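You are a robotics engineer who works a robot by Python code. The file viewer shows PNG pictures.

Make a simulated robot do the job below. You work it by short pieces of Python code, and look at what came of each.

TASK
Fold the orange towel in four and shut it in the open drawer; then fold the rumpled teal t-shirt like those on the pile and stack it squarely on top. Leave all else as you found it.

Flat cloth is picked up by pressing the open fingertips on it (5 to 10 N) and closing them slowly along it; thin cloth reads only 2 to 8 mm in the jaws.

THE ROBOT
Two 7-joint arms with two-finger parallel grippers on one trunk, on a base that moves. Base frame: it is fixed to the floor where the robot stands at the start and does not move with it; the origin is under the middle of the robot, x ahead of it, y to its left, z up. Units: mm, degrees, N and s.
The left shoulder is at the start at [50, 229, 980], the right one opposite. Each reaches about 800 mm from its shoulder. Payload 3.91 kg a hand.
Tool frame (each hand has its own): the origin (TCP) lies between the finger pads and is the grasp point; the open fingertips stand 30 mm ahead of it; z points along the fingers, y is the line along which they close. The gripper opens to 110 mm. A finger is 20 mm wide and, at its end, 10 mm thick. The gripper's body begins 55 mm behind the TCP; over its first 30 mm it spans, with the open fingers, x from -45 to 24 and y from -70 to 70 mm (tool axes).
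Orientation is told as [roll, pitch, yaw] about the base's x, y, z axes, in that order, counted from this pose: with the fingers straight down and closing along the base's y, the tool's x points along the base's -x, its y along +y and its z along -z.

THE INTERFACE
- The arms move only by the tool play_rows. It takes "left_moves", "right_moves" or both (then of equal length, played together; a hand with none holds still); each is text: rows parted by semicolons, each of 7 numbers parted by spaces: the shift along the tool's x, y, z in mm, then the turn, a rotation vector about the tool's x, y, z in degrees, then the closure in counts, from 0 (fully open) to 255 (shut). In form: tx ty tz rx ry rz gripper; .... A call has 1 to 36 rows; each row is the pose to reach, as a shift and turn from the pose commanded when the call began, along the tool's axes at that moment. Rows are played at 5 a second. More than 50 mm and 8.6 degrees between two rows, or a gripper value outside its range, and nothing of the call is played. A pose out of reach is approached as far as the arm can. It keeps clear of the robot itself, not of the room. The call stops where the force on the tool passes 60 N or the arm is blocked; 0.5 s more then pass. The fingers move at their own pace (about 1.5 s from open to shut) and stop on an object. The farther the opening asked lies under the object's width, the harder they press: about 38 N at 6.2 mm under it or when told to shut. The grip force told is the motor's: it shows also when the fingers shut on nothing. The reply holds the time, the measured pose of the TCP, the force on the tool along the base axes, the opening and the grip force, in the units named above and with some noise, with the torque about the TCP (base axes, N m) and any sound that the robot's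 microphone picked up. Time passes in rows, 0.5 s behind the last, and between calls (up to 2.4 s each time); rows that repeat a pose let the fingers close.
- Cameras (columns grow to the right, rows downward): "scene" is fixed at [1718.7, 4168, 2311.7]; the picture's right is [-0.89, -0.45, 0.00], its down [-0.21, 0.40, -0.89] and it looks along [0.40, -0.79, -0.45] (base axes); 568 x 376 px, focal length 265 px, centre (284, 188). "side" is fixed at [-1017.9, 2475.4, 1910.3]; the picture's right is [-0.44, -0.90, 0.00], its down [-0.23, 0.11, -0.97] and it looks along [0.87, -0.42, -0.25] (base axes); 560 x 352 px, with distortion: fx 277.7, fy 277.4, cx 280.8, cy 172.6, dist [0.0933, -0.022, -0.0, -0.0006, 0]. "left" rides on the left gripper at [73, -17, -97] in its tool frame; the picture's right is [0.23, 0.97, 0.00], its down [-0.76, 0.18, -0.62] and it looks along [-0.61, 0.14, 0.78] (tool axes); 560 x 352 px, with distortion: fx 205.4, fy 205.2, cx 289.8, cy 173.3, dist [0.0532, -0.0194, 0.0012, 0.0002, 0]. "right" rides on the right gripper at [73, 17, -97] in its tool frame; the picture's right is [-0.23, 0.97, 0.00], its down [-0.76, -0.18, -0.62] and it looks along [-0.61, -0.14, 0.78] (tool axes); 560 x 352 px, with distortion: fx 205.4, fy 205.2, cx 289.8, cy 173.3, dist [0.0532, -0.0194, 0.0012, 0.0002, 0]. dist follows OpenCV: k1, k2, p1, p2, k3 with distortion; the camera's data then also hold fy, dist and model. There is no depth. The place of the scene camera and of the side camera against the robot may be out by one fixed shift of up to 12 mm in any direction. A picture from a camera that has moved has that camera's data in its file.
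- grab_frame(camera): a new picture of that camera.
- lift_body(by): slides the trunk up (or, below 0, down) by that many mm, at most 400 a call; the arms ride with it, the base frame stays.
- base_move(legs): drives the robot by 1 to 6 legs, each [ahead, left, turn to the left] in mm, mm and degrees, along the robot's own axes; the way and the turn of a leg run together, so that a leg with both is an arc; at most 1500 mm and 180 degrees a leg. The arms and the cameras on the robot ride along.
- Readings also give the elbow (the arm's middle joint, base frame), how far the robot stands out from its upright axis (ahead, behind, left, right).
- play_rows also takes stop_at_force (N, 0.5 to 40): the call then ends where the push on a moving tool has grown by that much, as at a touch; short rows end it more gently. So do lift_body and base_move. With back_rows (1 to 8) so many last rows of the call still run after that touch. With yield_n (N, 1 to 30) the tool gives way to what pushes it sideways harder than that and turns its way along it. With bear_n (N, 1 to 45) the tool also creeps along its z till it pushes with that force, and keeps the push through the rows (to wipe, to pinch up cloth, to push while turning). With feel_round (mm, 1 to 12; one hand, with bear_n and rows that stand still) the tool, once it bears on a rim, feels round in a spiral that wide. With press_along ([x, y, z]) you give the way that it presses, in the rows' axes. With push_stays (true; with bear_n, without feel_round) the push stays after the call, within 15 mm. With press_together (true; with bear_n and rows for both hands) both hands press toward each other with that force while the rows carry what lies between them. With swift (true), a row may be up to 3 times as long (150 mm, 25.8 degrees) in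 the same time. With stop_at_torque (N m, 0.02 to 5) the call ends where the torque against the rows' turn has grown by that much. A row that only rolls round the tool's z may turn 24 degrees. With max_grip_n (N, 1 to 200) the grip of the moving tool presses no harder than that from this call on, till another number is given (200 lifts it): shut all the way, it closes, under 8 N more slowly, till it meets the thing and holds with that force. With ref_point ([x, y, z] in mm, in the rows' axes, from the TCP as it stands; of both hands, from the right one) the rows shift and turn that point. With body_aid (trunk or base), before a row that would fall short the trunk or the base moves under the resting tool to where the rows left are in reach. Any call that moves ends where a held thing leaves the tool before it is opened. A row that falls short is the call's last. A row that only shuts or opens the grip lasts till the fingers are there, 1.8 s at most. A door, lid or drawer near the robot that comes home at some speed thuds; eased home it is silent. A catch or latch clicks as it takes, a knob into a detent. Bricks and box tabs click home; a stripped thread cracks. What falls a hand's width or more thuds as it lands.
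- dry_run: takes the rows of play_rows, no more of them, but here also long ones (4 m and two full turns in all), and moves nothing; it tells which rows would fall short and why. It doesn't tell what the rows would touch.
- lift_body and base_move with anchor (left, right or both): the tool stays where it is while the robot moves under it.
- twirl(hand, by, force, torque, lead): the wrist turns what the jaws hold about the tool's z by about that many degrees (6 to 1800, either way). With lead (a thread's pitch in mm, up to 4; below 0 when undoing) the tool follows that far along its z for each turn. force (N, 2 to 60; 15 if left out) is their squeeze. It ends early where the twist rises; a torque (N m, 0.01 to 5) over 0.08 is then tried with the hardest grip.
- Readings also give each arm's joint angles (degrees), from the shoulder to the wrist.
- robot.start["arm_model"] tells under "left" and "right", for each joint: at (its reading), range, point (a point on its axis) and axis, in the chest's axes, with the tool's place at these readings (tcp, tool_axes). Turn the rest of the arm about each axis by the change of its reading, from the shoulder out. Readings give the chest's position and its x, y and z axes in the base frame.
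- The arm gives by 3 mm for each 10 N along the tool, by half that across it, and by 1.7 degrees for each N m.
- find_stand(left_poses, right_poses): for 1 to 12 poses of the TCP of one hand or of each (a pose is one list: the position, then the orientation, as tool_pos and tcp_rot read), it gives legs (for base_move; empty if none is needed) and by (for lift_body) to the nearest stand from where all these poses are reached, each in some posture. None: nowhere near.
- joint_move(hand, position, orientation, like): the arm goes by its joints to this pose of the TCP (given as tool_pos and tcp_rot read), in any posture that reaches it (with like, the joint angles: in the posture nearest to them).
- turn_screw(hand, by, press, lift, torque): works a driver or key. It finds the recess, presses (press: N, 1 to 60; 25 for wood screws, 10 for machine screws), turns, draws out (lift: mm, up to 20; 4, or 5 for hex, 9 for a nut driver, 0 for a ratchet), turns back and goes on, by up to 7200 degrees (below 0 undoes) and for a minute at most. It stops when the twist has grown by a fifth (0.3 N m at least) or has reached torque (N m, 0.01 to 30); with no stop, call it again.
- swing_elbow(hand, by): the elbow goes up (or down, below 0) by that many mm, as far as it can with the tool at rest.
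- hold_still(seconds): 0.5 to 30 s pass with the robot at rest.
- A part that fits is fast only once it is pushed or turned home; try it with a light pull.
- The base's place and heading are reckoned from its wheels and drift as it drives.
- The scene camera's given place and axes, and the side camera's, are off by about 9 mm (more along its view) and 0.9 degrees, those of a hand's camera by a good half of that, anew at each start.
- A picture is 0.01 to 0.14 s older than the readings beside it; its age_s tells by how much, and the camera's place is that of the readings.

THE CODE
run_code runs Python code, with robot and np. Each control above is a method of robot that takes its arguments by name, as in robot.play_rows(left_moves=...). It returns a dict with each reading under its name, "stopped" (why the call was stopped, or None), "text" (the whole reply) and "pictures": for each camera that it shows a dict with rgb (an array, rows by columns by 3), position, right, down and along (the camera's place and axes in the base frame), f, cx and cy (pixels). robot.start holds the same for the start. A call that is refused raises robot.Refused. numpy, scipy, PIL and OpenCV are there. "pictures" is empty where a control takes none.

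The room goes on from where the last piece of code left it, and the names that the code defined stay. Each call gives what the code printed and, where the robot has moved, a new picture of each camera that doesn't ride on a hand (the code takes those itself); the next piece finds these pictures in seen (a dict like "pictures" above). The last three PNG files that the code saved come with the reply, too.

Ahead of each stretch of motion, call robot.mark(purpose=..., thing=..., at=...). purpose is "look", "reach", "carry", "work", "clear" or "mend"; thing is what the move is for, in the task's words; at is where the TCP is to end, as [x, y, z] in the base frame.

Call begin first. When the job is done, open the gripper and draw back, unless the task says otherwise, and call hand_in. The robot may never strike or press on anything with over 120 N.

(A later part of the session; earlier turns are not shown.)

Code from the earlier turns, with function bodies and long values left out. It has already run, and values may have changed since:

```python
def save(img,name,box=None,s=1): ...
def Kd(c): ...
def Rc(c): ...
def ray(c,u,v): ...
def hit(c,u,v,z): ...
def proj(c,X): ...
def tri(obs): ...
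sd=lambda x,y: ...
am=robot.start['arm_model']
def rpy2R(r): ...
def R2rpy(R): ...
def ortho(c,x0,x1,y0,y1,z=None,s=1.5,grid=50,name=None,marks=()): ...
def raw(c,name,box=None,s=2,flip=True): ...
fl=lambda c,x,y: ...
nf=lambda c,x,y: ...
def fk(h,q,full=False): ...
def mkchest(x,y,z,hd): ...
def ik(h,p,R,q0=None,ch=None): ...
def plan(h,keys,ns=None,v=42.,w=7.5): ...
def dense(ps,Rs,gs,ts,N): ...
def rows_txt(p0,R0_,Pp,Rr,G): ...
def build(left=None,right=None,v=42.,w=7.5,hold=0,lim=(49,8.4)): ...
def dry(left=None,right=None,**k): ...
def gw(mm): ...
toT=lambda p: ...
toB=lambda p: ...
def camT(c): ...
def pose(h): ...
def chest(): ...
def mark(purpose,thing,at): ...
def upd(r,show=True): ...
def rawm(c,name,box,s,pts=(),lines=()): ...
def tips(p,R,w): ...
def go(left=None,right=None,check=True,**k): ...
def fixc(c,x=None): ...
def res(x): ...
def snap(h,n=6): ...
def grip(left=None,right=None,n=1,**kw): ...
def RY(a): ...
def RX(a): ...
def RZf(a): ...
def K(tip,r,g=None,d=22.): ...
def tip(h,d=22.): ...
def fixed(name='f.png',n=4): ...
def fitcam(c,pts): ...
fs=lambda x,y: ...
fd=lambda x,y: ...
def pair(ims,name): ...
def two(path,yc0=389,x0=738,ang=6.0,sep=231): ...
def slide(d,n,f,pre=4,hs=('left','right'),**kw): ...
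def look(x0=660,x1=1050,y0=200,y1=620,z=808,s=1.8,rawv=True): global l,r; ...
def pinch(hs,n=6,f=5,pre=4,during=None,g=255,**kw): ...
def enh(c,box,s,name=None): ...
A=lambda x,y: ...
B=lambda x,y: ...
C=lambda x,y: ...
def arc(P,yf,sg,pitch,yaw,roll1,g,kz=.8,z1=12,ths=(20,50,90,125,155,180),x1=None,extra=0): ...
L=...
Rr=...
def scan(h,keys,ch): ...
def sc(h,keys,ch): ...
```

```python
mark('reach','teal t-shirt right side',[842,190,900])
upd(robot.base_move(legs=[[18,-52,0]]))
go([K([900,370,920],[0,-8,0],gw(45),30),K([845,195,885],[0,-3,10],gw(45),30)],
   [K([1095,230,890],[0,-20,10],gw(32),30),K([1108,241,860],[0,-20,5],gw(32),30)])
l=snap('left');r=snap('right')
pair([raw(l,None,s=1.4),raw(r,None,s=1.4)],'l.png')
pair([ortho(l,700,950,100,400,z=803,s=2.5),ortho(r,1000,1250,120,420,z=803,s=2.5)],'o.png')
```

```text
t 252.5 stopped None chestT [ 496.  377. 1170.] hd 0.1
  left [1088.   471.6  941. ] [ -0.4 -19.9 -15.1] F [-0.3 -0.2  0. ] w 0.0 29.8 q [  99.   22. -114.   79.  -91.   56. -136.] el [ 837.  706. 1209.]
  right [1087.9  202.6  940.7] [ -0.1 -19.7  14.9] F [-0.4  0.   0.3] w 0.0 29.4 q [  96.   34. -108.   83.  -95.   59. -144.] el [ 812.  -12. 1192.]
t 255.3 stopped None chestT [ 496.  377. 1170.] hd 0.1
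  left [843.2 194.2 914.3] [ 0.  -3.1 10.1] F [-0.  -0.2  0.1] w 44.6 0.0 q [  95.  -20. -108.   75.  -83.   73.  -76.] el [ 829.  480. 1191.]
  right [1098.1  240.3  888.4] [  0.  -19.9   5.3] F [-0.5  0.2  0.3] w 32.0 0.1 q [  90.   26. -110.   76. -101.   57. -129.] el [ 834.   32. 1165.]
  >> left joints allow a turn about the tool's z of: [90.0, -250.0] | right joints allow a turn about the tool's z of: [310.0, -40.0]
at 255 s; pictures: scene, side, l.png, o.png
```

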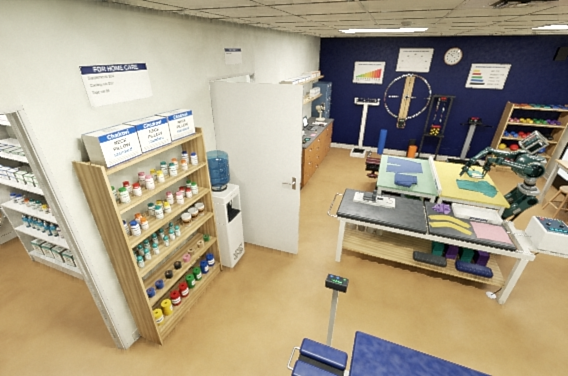

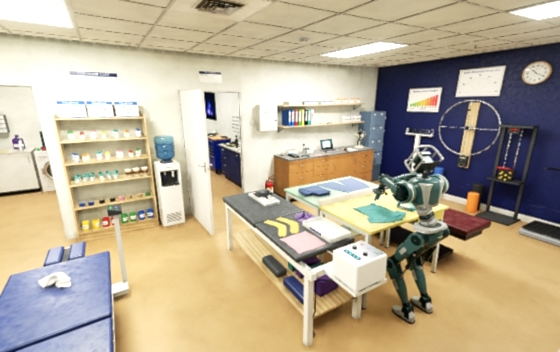

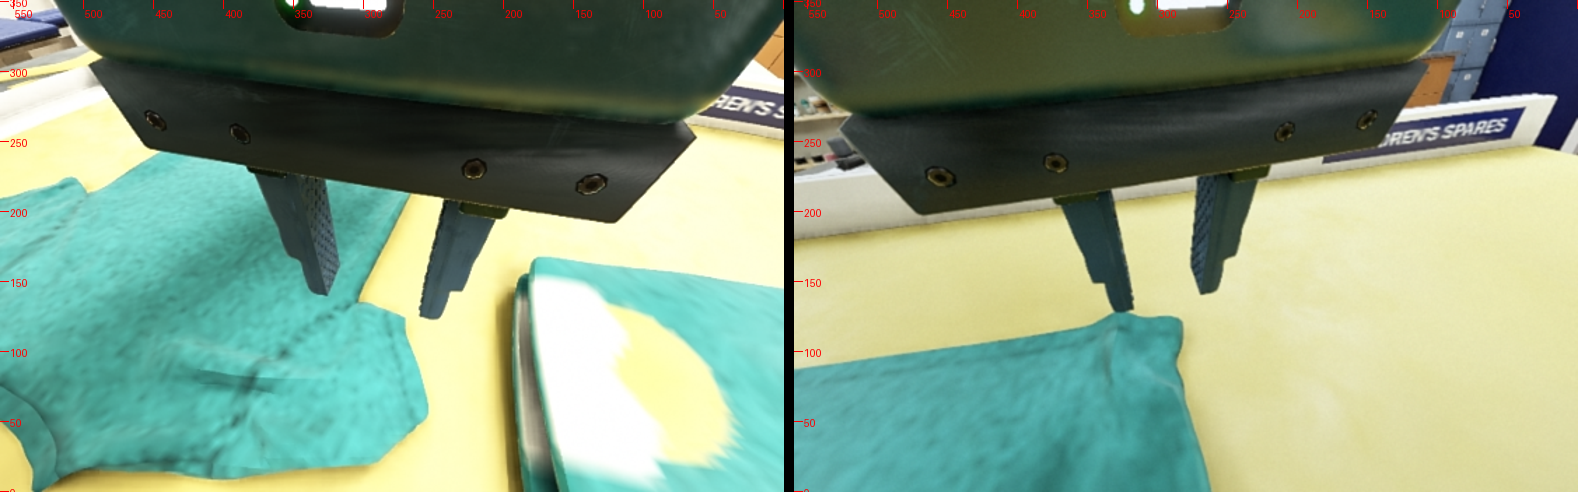

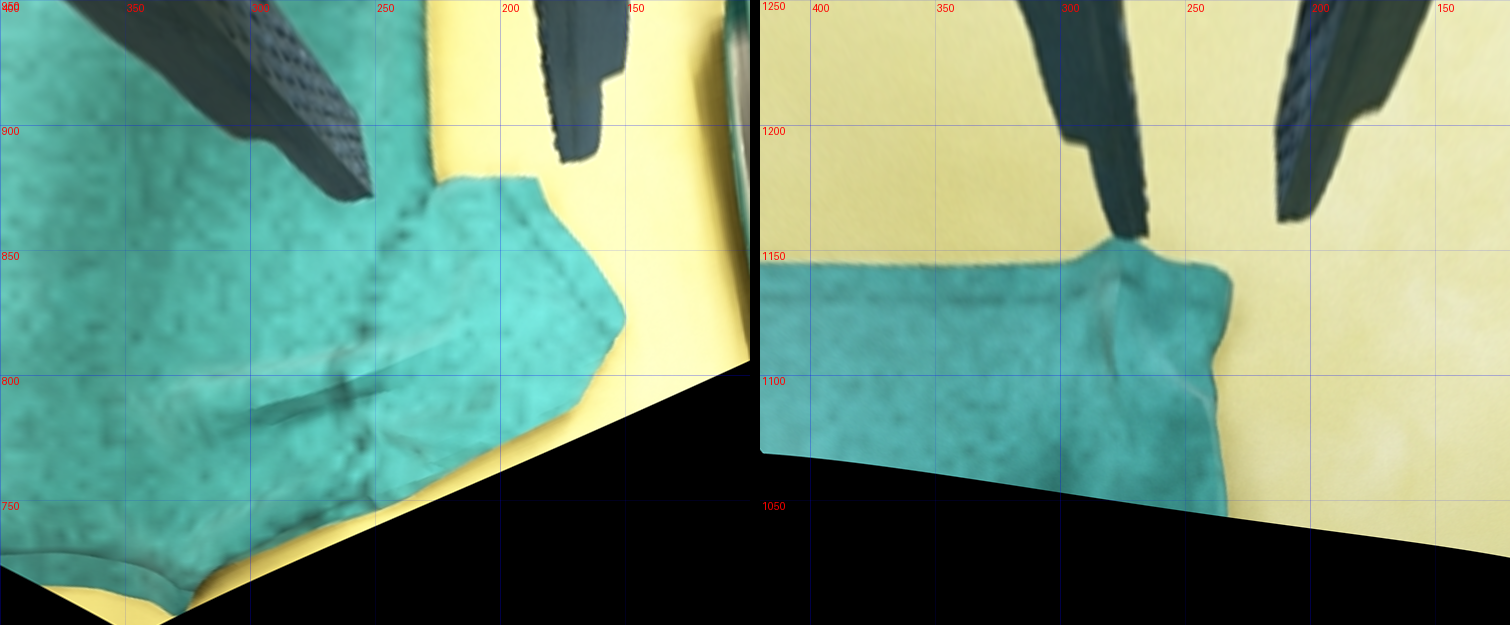

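```python
mark('reach','teal t-shirt right side',[835,168,831])
L=[K([835,169,835],[0,3,20],gw(42),30),K([835,169,802],[0,3,20],gw(42),30)]
Rr=[K([1116,242,835],[0,-20,3],gw(34),30),K([1118,242,807],[0,-20,3],gw(34),30)]
dry(L+arc([828,188,801],298,1,3,20,30,255),Rr+arc([1118,257,806],303,1,-20,3,25,255))
go(L,Rr,v=25)
pinch(('left','right'),n=6,f=6,pre=3,during={'left':[-6,17,0],'right':[0,14,0]})
grip(255,255)
l=snap('left');r=snap('right')
pair([raw(l,None,s=1.4),raw(r,None,s=1.4)],'l.png')
```

```text
dry 12 every row is in reach
t 256.8 stopped None chestT [ 496.  377. 1170.] hd 0.1
  left [836.1 170.2 833. ] [ 0.1  3.  19.9] F [-0.1 -0.3  1.4] w 41.8 0.1 q [  74.  -24. -102.   61.  -98.   77.  -74.] el [ 810.  465. 1088.]
  right [1107.6  240.7  836.3] [  0.2 -20.2   2.6] F [-0.9  0.1  3. ] w 35.3 0.2 q [  84.   22. -112.   68. -103.   53. -127.] el [ 838.   51. 1134.]
  >> left joints allow a turn about the tool's z of: [90.0, -250.0] | right joints allow a turn about the tool's z of: [310.0, -40.0]
t 259.2 stopped None chestT [ 495.  377. 1170.] hd 0.1
  left [830.1 186.2 832. ] [-0.   3.  20.1] F [-0.1 -1.7  6.3] w 2.9 37.7 q [  74.  -20. -103.   67.  -98.   77.  -71.] el [ 819.  482. 1088.]
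  right [1108.1  254.6  836.3] [  0.  -20.3   2.8] F [-0.1 -1.2  6.5] w 3.6 4.6 q [  84.   20. -111.   67. -104.   53. -126.] el [ 842.   62. 1132.]
  >> left joints allow a turn about the tool's z of: [100.0, -250.0] | right joints allow a turn about the tool's z of: [310.0, -40.0]
t 259.4 stopped None chestT [ 495.  377. 1170.] hd 0.1
  left [830.1 186.2 832. ] [-0.   3.  20.1] F [ 0.2 -1.9  6.4] w 2.9 37.4 q [  74.  -20. -103.   67.  -98.   77.  -71.] el [ 819.  482. 1088.]
  right [1108.2  254.5  836.3] [  0.  -20.3   2.8] F [-0.3 -1.3  6.3] w 3.6 4.3 q [  84.   20. -111.   67. -104.   53. -126.] el [ 842.   62. 1132.]
  >> left joints allow a turn about the tool's z of: [100.0, -250.0] | right joints allow a turn about the tool's z of: [310.0, -40.0]
at 259 s; pictures: scene, side, l.png
```

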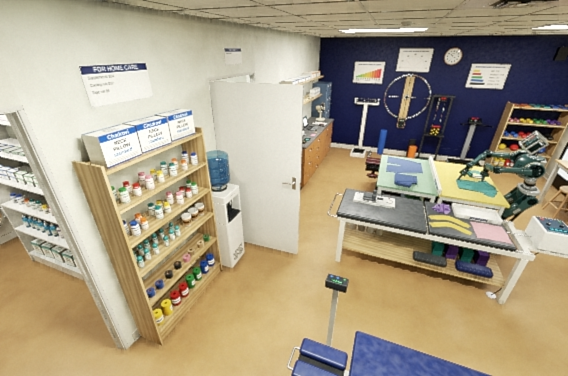

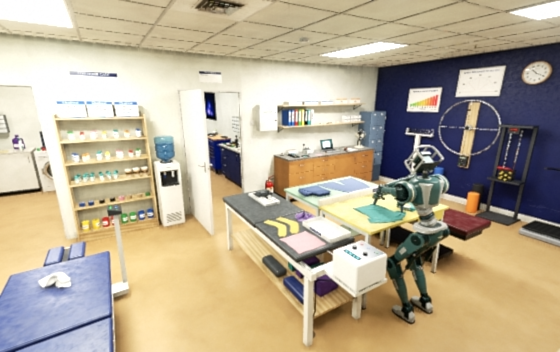

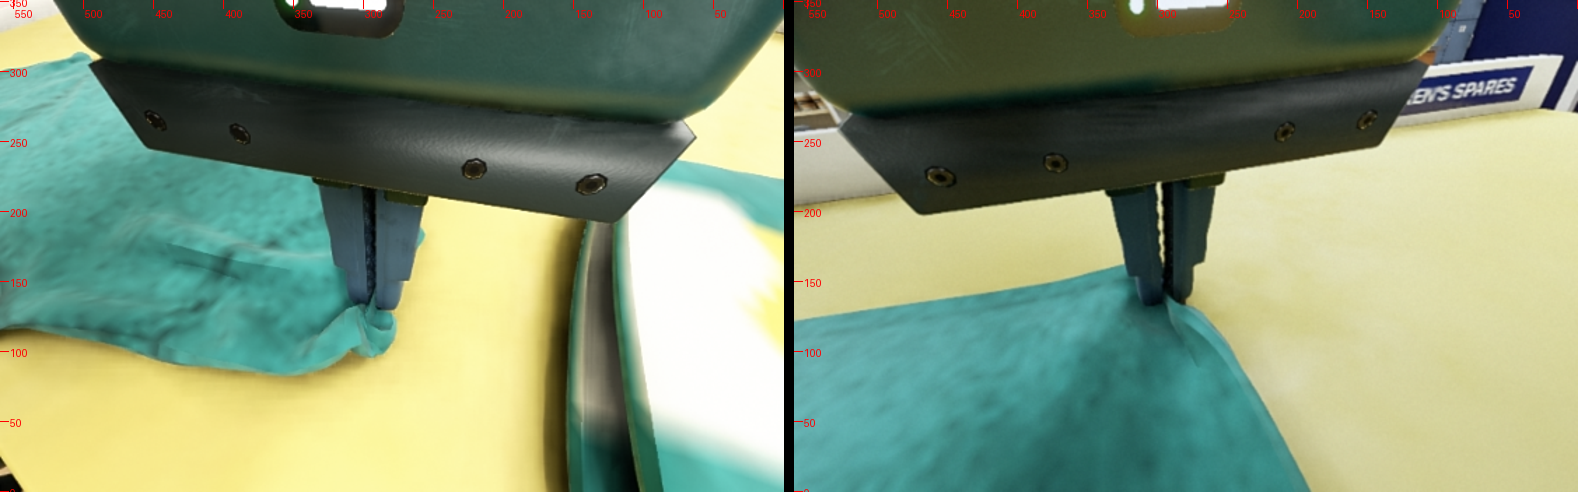

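```python
mark('work','teal t-shirt right side',[828,403,840])
PL=tip('left',30);PR=tip('right',30);print(PL,PR)
AL=arc([829,187,801],298,1,3,20,30,255,ths=(15,35,60,90,120,150,170,180))
AR=arc([1118,255,806],303,1,-20,3,25,255,ths=(15,35,60,90,120,150,170,180),kz=.9,z1=10,extra=4)
go(AL[:3],AR[:3],v=25)
l=snap('left');r=snap('right')
pair([raw(l,None,s=1.4),raw(r,None,s=1.4)],'l.png');a,b=fixed()
```

```text
[828.63316186 185.66679027 802.04111396] [1118.56821581  255.04984398  808.16333196]
t 261.2 stopped None chestT [ 496.  377. 1170.] hd 0.1
  left [831.8 249.5 909. ] [-9.2  6.6 19.1] F [-0.1 -0.5 -0.2] w 2.5 37.9 q [ 81.  -0. -95.  95. -97.  75. -65.] el [ 852.  584. 1121.]
  right [1108.   284.5  872.5] [ -8.9 -19.3   5.8] F [-0.4  0.   0.1] w 2.5 38.3 q [  89.   12. -112.   65. -104.   64. -124.] el [ 852.  100. 1155.]
  >> left joints allow a turn about the tool's z of: [100.0, -260.0] | right joints allow a turn about the tool's z of: [310.0, -50.0]
at 261 s; pictures: scene, side, l.png, f.png
```

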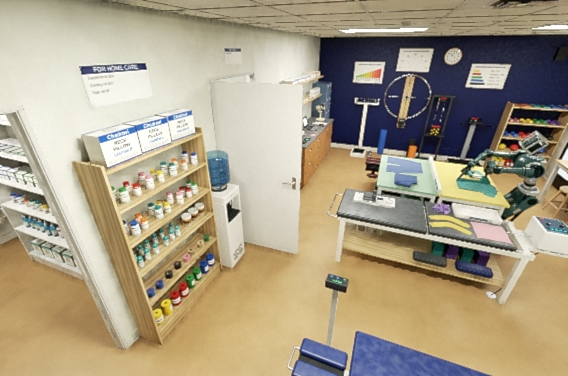

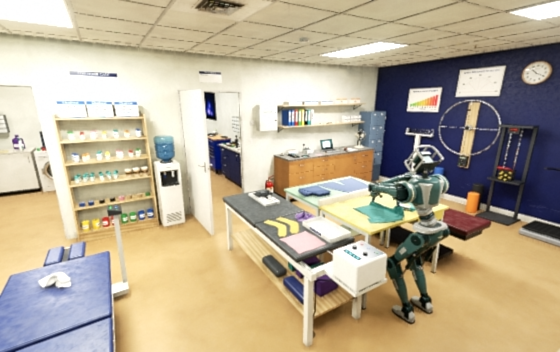

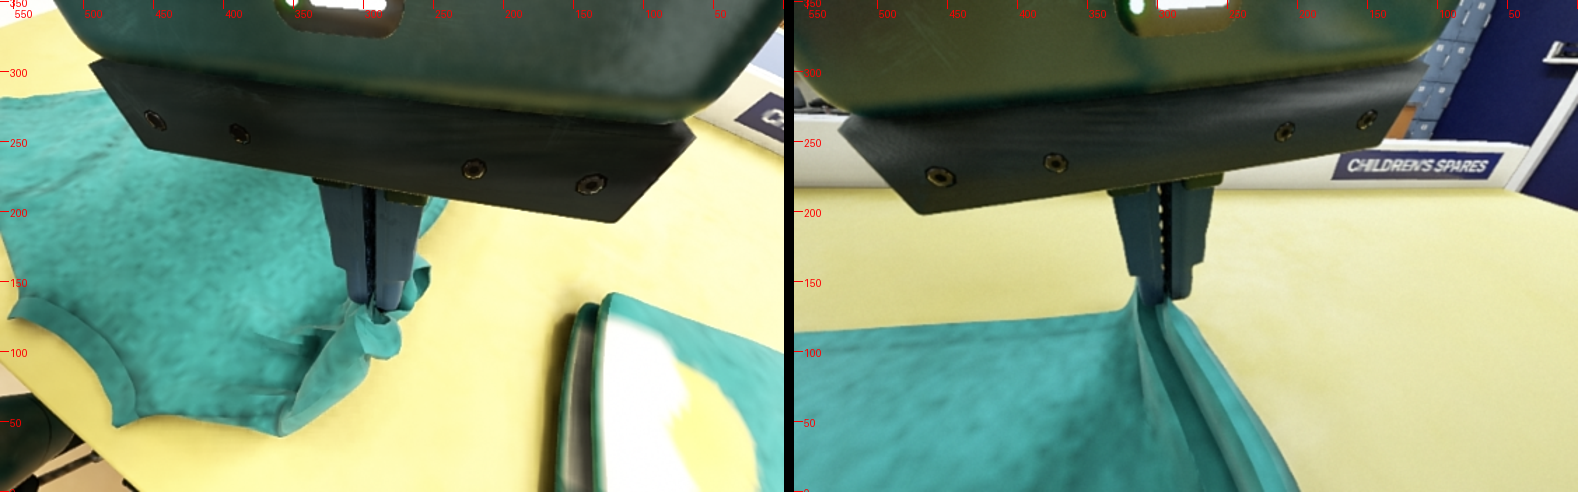

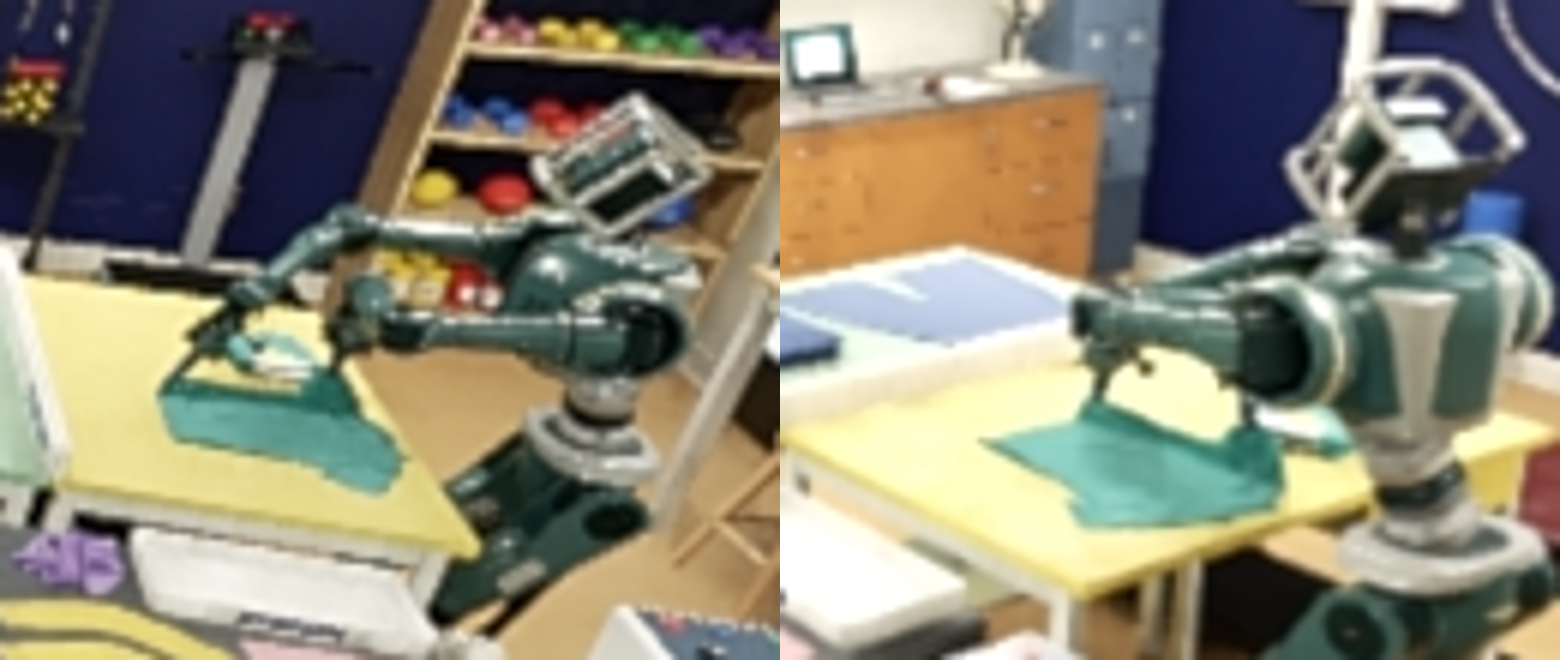

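```python
go(AL[3:],AR[3:],v=25)
l=snap('left');r=snap('right')
print(tip('left',30),tip('right',30))
ln=lambda y:[[x,y,804] for x in range(700,1160,20)]
pair([rawm(l,None,(0,0,560,352),1.4,lines=[ln(298)]),rawm(r,None,(0,0,560,352),1.4,lines=[ln(303)])],'l.png')
pair([ortho(l,700,1000,220,520,z=806,s=2.5),ortho(r,900,1200,220,520,z=806,s=2.5)],'o.png');a,b=fixed()
```

```text
t 263.9 stopped None chestT [ 496.  377. 1170.] hd 0.1
  left [829.9 423.9 837.6] [-28.9  12.5  16.2] F [-0.2 -0.6  0.4] w 2.5 38.2 q [  66.   43.  -97.  118. -106.   48.  -87.] el [ 763.  805. 1071.]
  right [1106.6  366.8  841.4] [-26.1 -16.8  11.4] F [-0.6 -0.1  0.3] w 2.5 38.1 q [  80.  -16. -118.   31. -105.   74. -131.] el [ 833.  249. 1108.]
  >> left joints allow a turn about the tool's z of: [90.0, -270.0] | right joints allow a turn about the tool's z of: [300.0, -40.0]
[828.4600415  408.3744405  811.95862434] [1116.87060843  355.38615684  815.60902077]
at 264 s; pictures: scene, side, l.png, o.png, f.png
```

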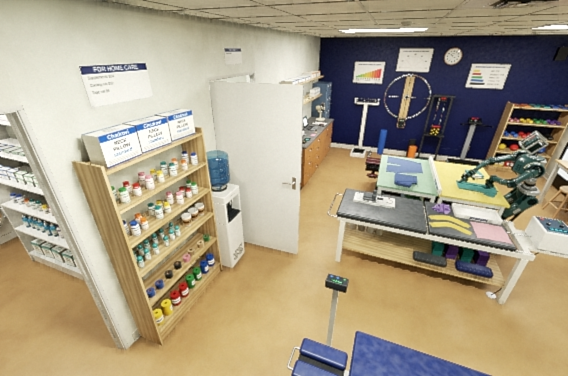

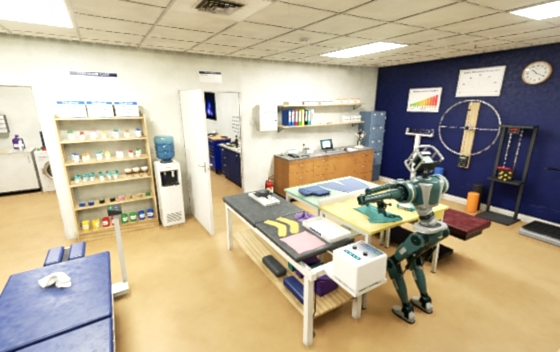

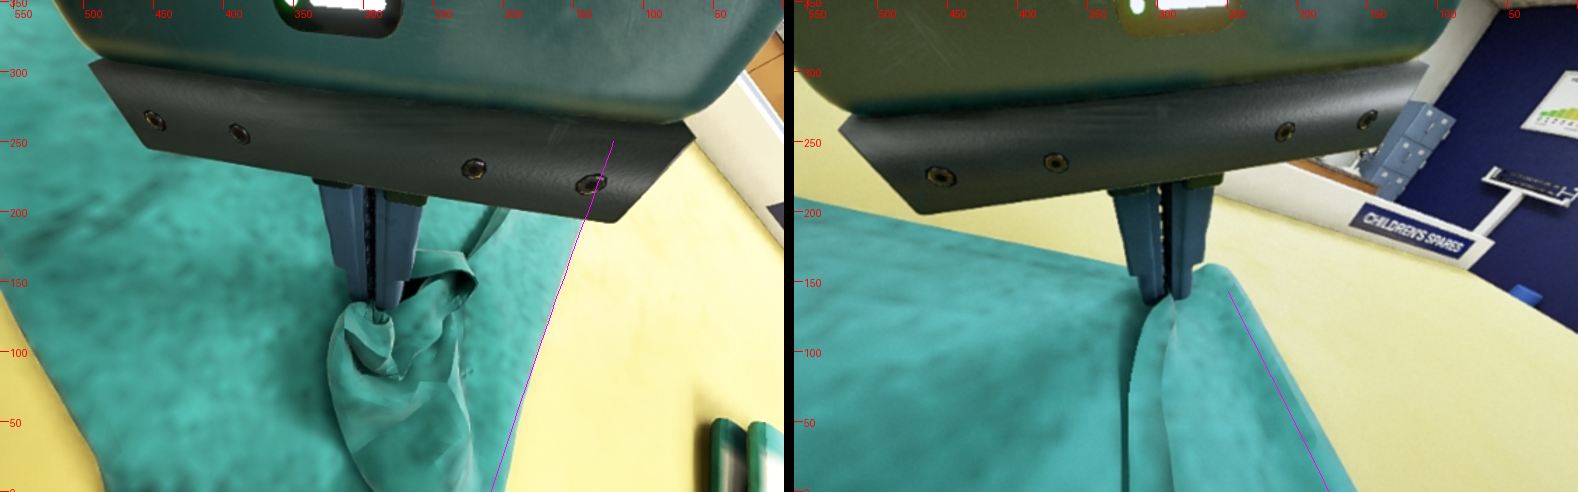

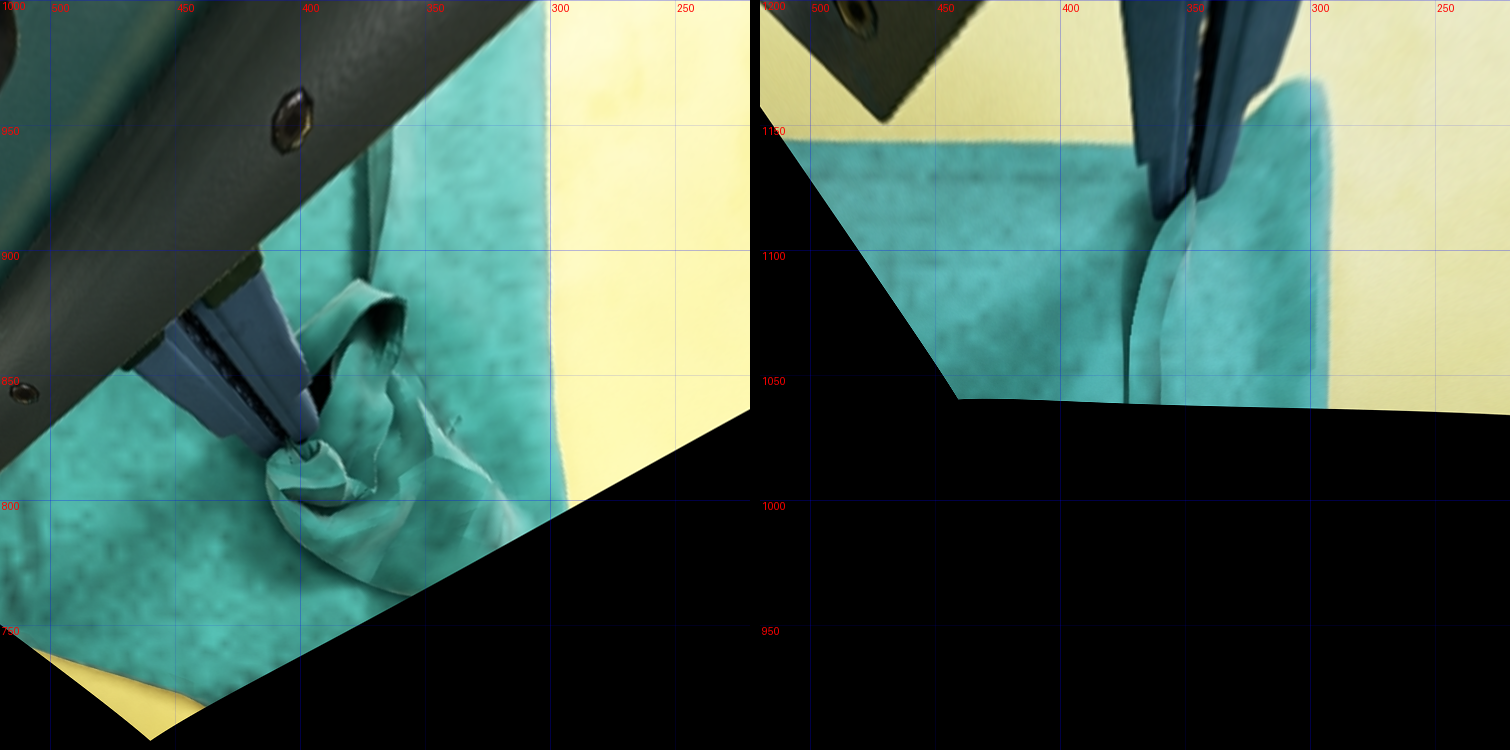

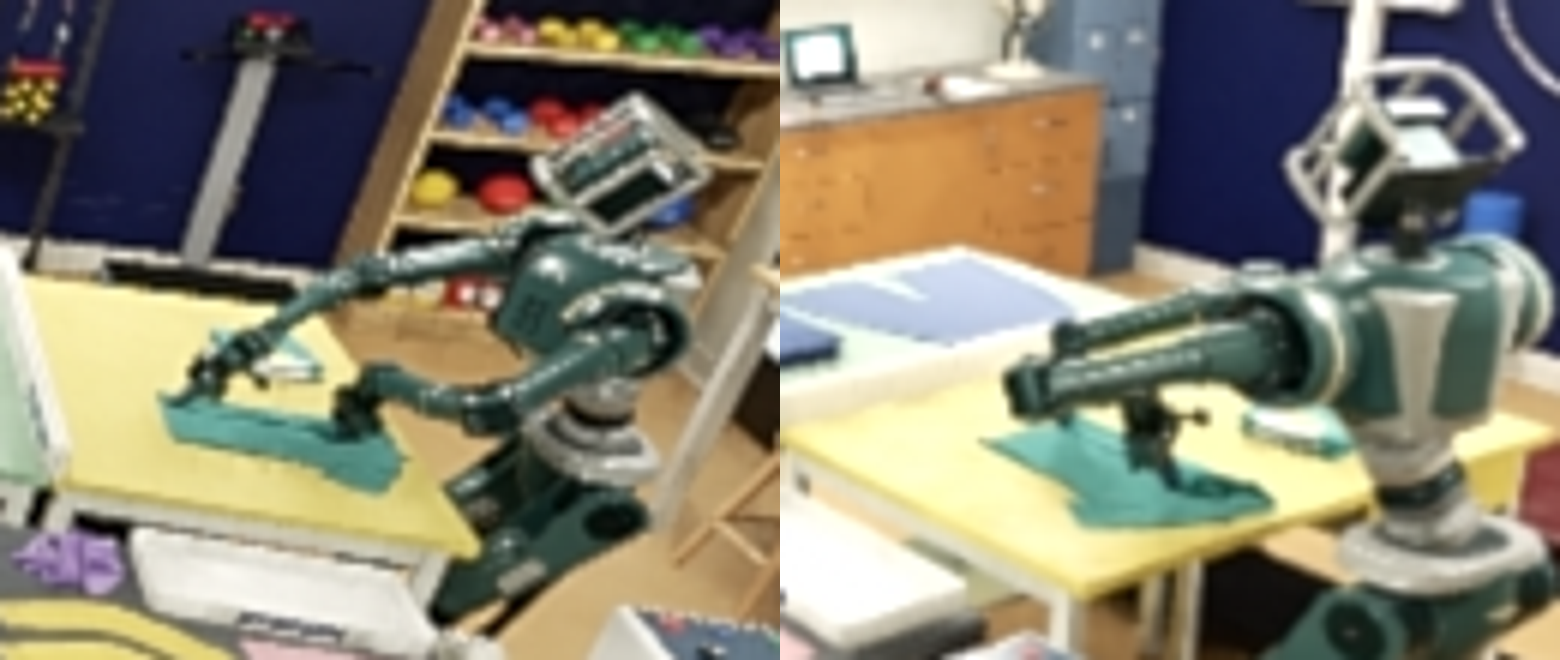

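```python
RL=RX(-35)@rpy2R([0,3,15]);RR=RX(-22)@rpy2R([0,-20,3])
go([K([826,434,816],RL,255,30)],[K([1117,371,816],RR,255,30)],v=12)
l=snap('left');r=snap('right')
pair([rawm(l,None,(0,0,560,352),1.4,lines=[ln(298)]),rawm(r,None,(0,0,560,352),1.4,lines=[ln(303)])],'l.png')
pair([ortho(l,700,1000,220,520,z=806,s=2.5),ortho(r,900,1200,220,520,z=806,s=2.5)],'o.png')
```

```text
t 265.0 stopped None chestT [ 496.  377. 1170.] hd 0.1
  left [828.4 451.5 840.5] [-34.5  10.9  10.4] F [-0.2 -0.5  0.1] w 2.5 38.4 q [  65.   51.  -97.  119.  -99.   43. -103.] el [ 737.  833. 1077.]
  right [1107.   380.3  842.2] [-23.  -17.4  10.4] F [-0.4 -0.2  0.1] w 2.5 38.4 q [  80.  -17. -117.   30. -104.   72. -131.] el [ 832.  254. 1108.]
  >> left joints allow a turn about the tool's z of: [70.0, -280.0] | right joints allow a turn about the tool's z of: [300.0, -40.0]
at 265 s; pictures: scene, side, l.png, o.png
```

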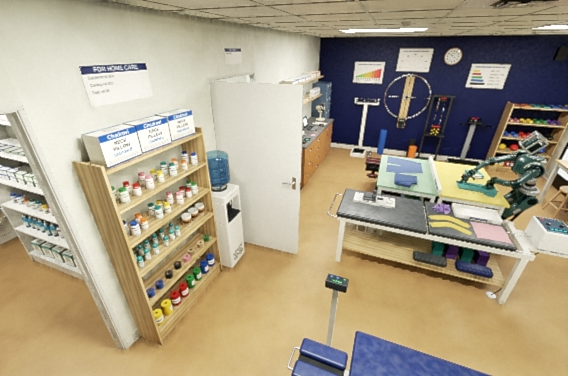

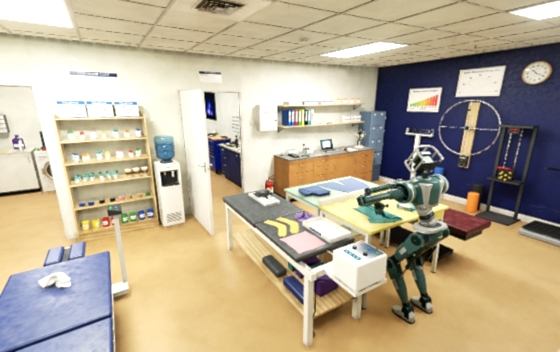

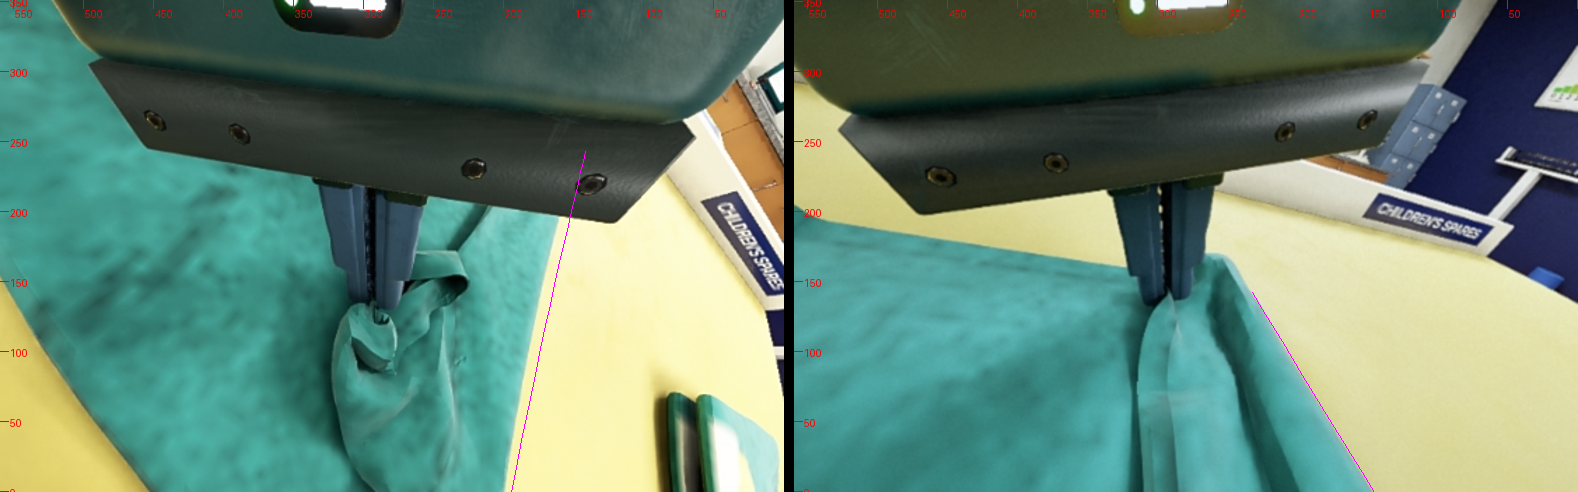

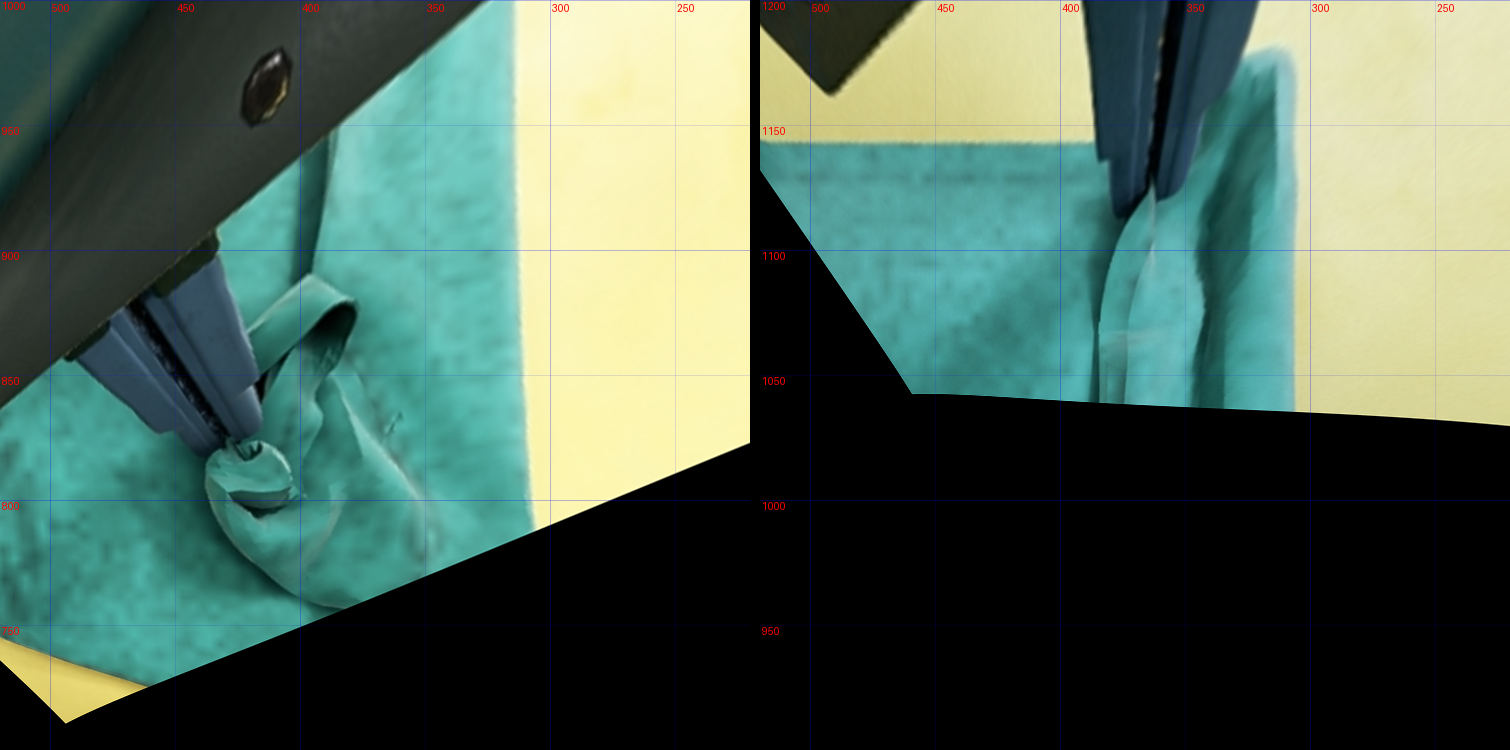

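```python
go([K([826,420,812],RL,255,30)],[K([1117,362,813],RR,255,30)],v=10)
mark('clear','teal t-shirt right side',[830,470,900])
go([K([826,422,816],RL,gw(22),30),K([826,440,832],RL,gw(30),30),K([826,460,880],RX(-20)@rpy2R([0,0,5]),gw(45),30),K([850,470,1000],[0,0,-10],gw(90),30)],
   [K([1117,364,816],RR,gw(22),30),K([1115,376,830],RR,gw(28),30),K([1100,370,880],RX(-10)@rpy2R([0,-20,3]),gw(45),30),K([1020,290,1000],[0,0,10],gw(90),30)],v=30)
look(680,1200,200,680,z=806,s=1.55)
```

```text
t 266.0 stopped None chestT [ 496.  377. 1170.] hd 0.1
  left [827.  437.1 836.7] [-34.4  11.   10.4] F [-0.1 -0.3  0.2] w 2.5 38.4 q [  64.   48.  -97.  118. -101.   43. -100.] el [ 745.  822. 1071.]
  right [1107.4  372.6  839.4] [-22.9 -17.4  10.4] F [-0.4  0.1  0.2] w 2.5 37.9 q [  80.  -15. -117.   32. -105.   72. -130.] el [ 835.  244. 1109.]
  >> left joints allow a turn about the tool's z of: [70.0, -280.0] | right joints allow a turn about the tool's z of: [300.0, -40.0]
t 268.8 stopped None chestT [ 496.  377. 1171.] hd 0.1
  left [ 849.9  470.  1030.4] [ 0.1 -0.4 -9.8] F [-0.3 -0.7  0. ] w 91.1 0.1 q [  99.   35.  -90.  121.  -81.   91. -104.] el [ 808.  767. 1212.]
  right [1019.9  290.1 1031. ] [-0.1 -0.2 10.4] F [0.3 0.1 0. ] w 90.0 0.2 q [ 101.   22.  -98.   79.  -79.   88. -134.] el [ 837.   52. 1225.]
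  >> left joints allow a turn about the tool's z of: [70.0, -280.0] | right joints allow a turn about the tool's z of: [320.0, -30.0]
at 269 s; pictures: scene, side, l.png, o.png
```

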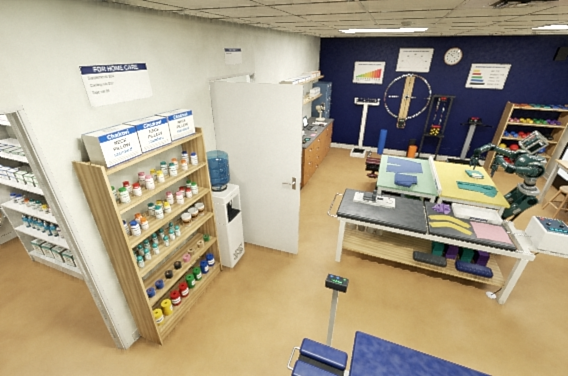

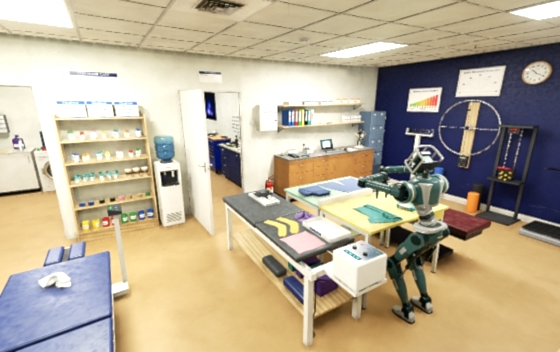

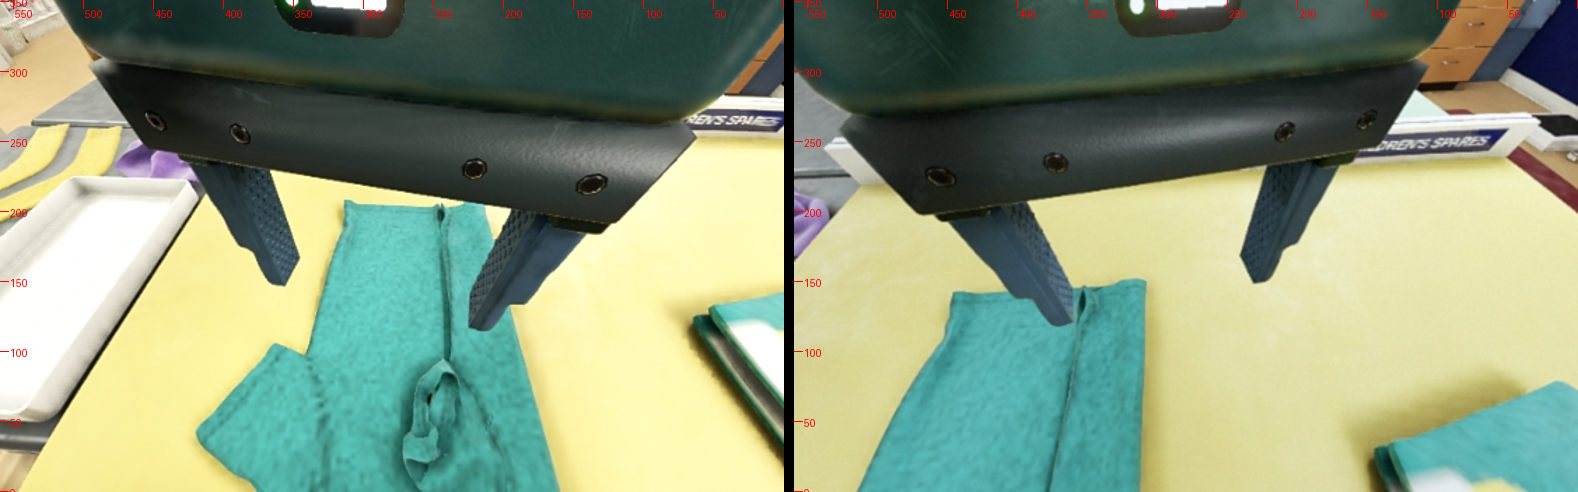

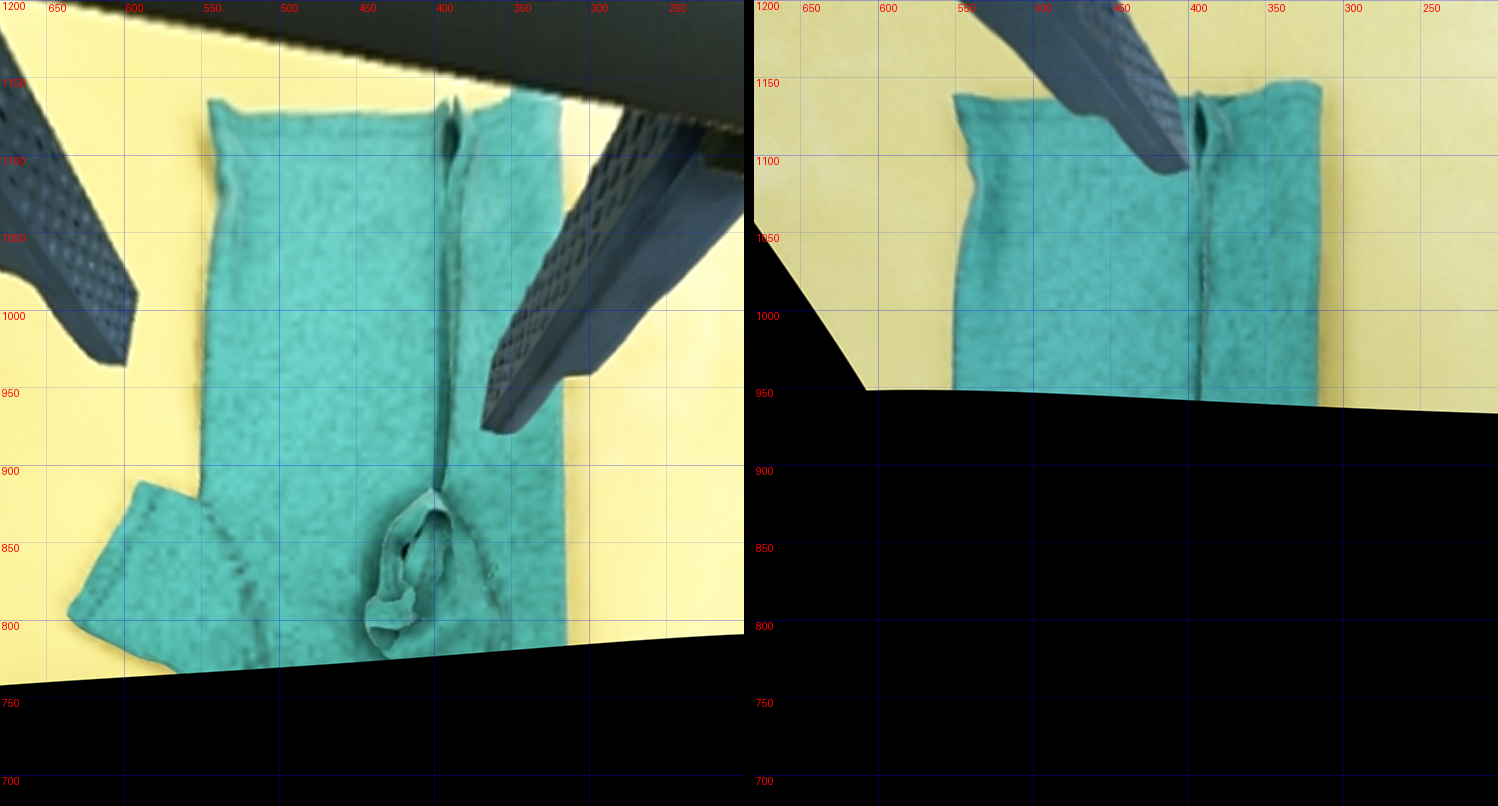

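```python
l=snap('left',10)
raw(l,'a.png',(190,0,350,120),8);a,b=fixed()
raw(l,'b.png',(190,150,350,220),8)
```

```text
at 269 s; pictures: a.png, f.png, b.png
```

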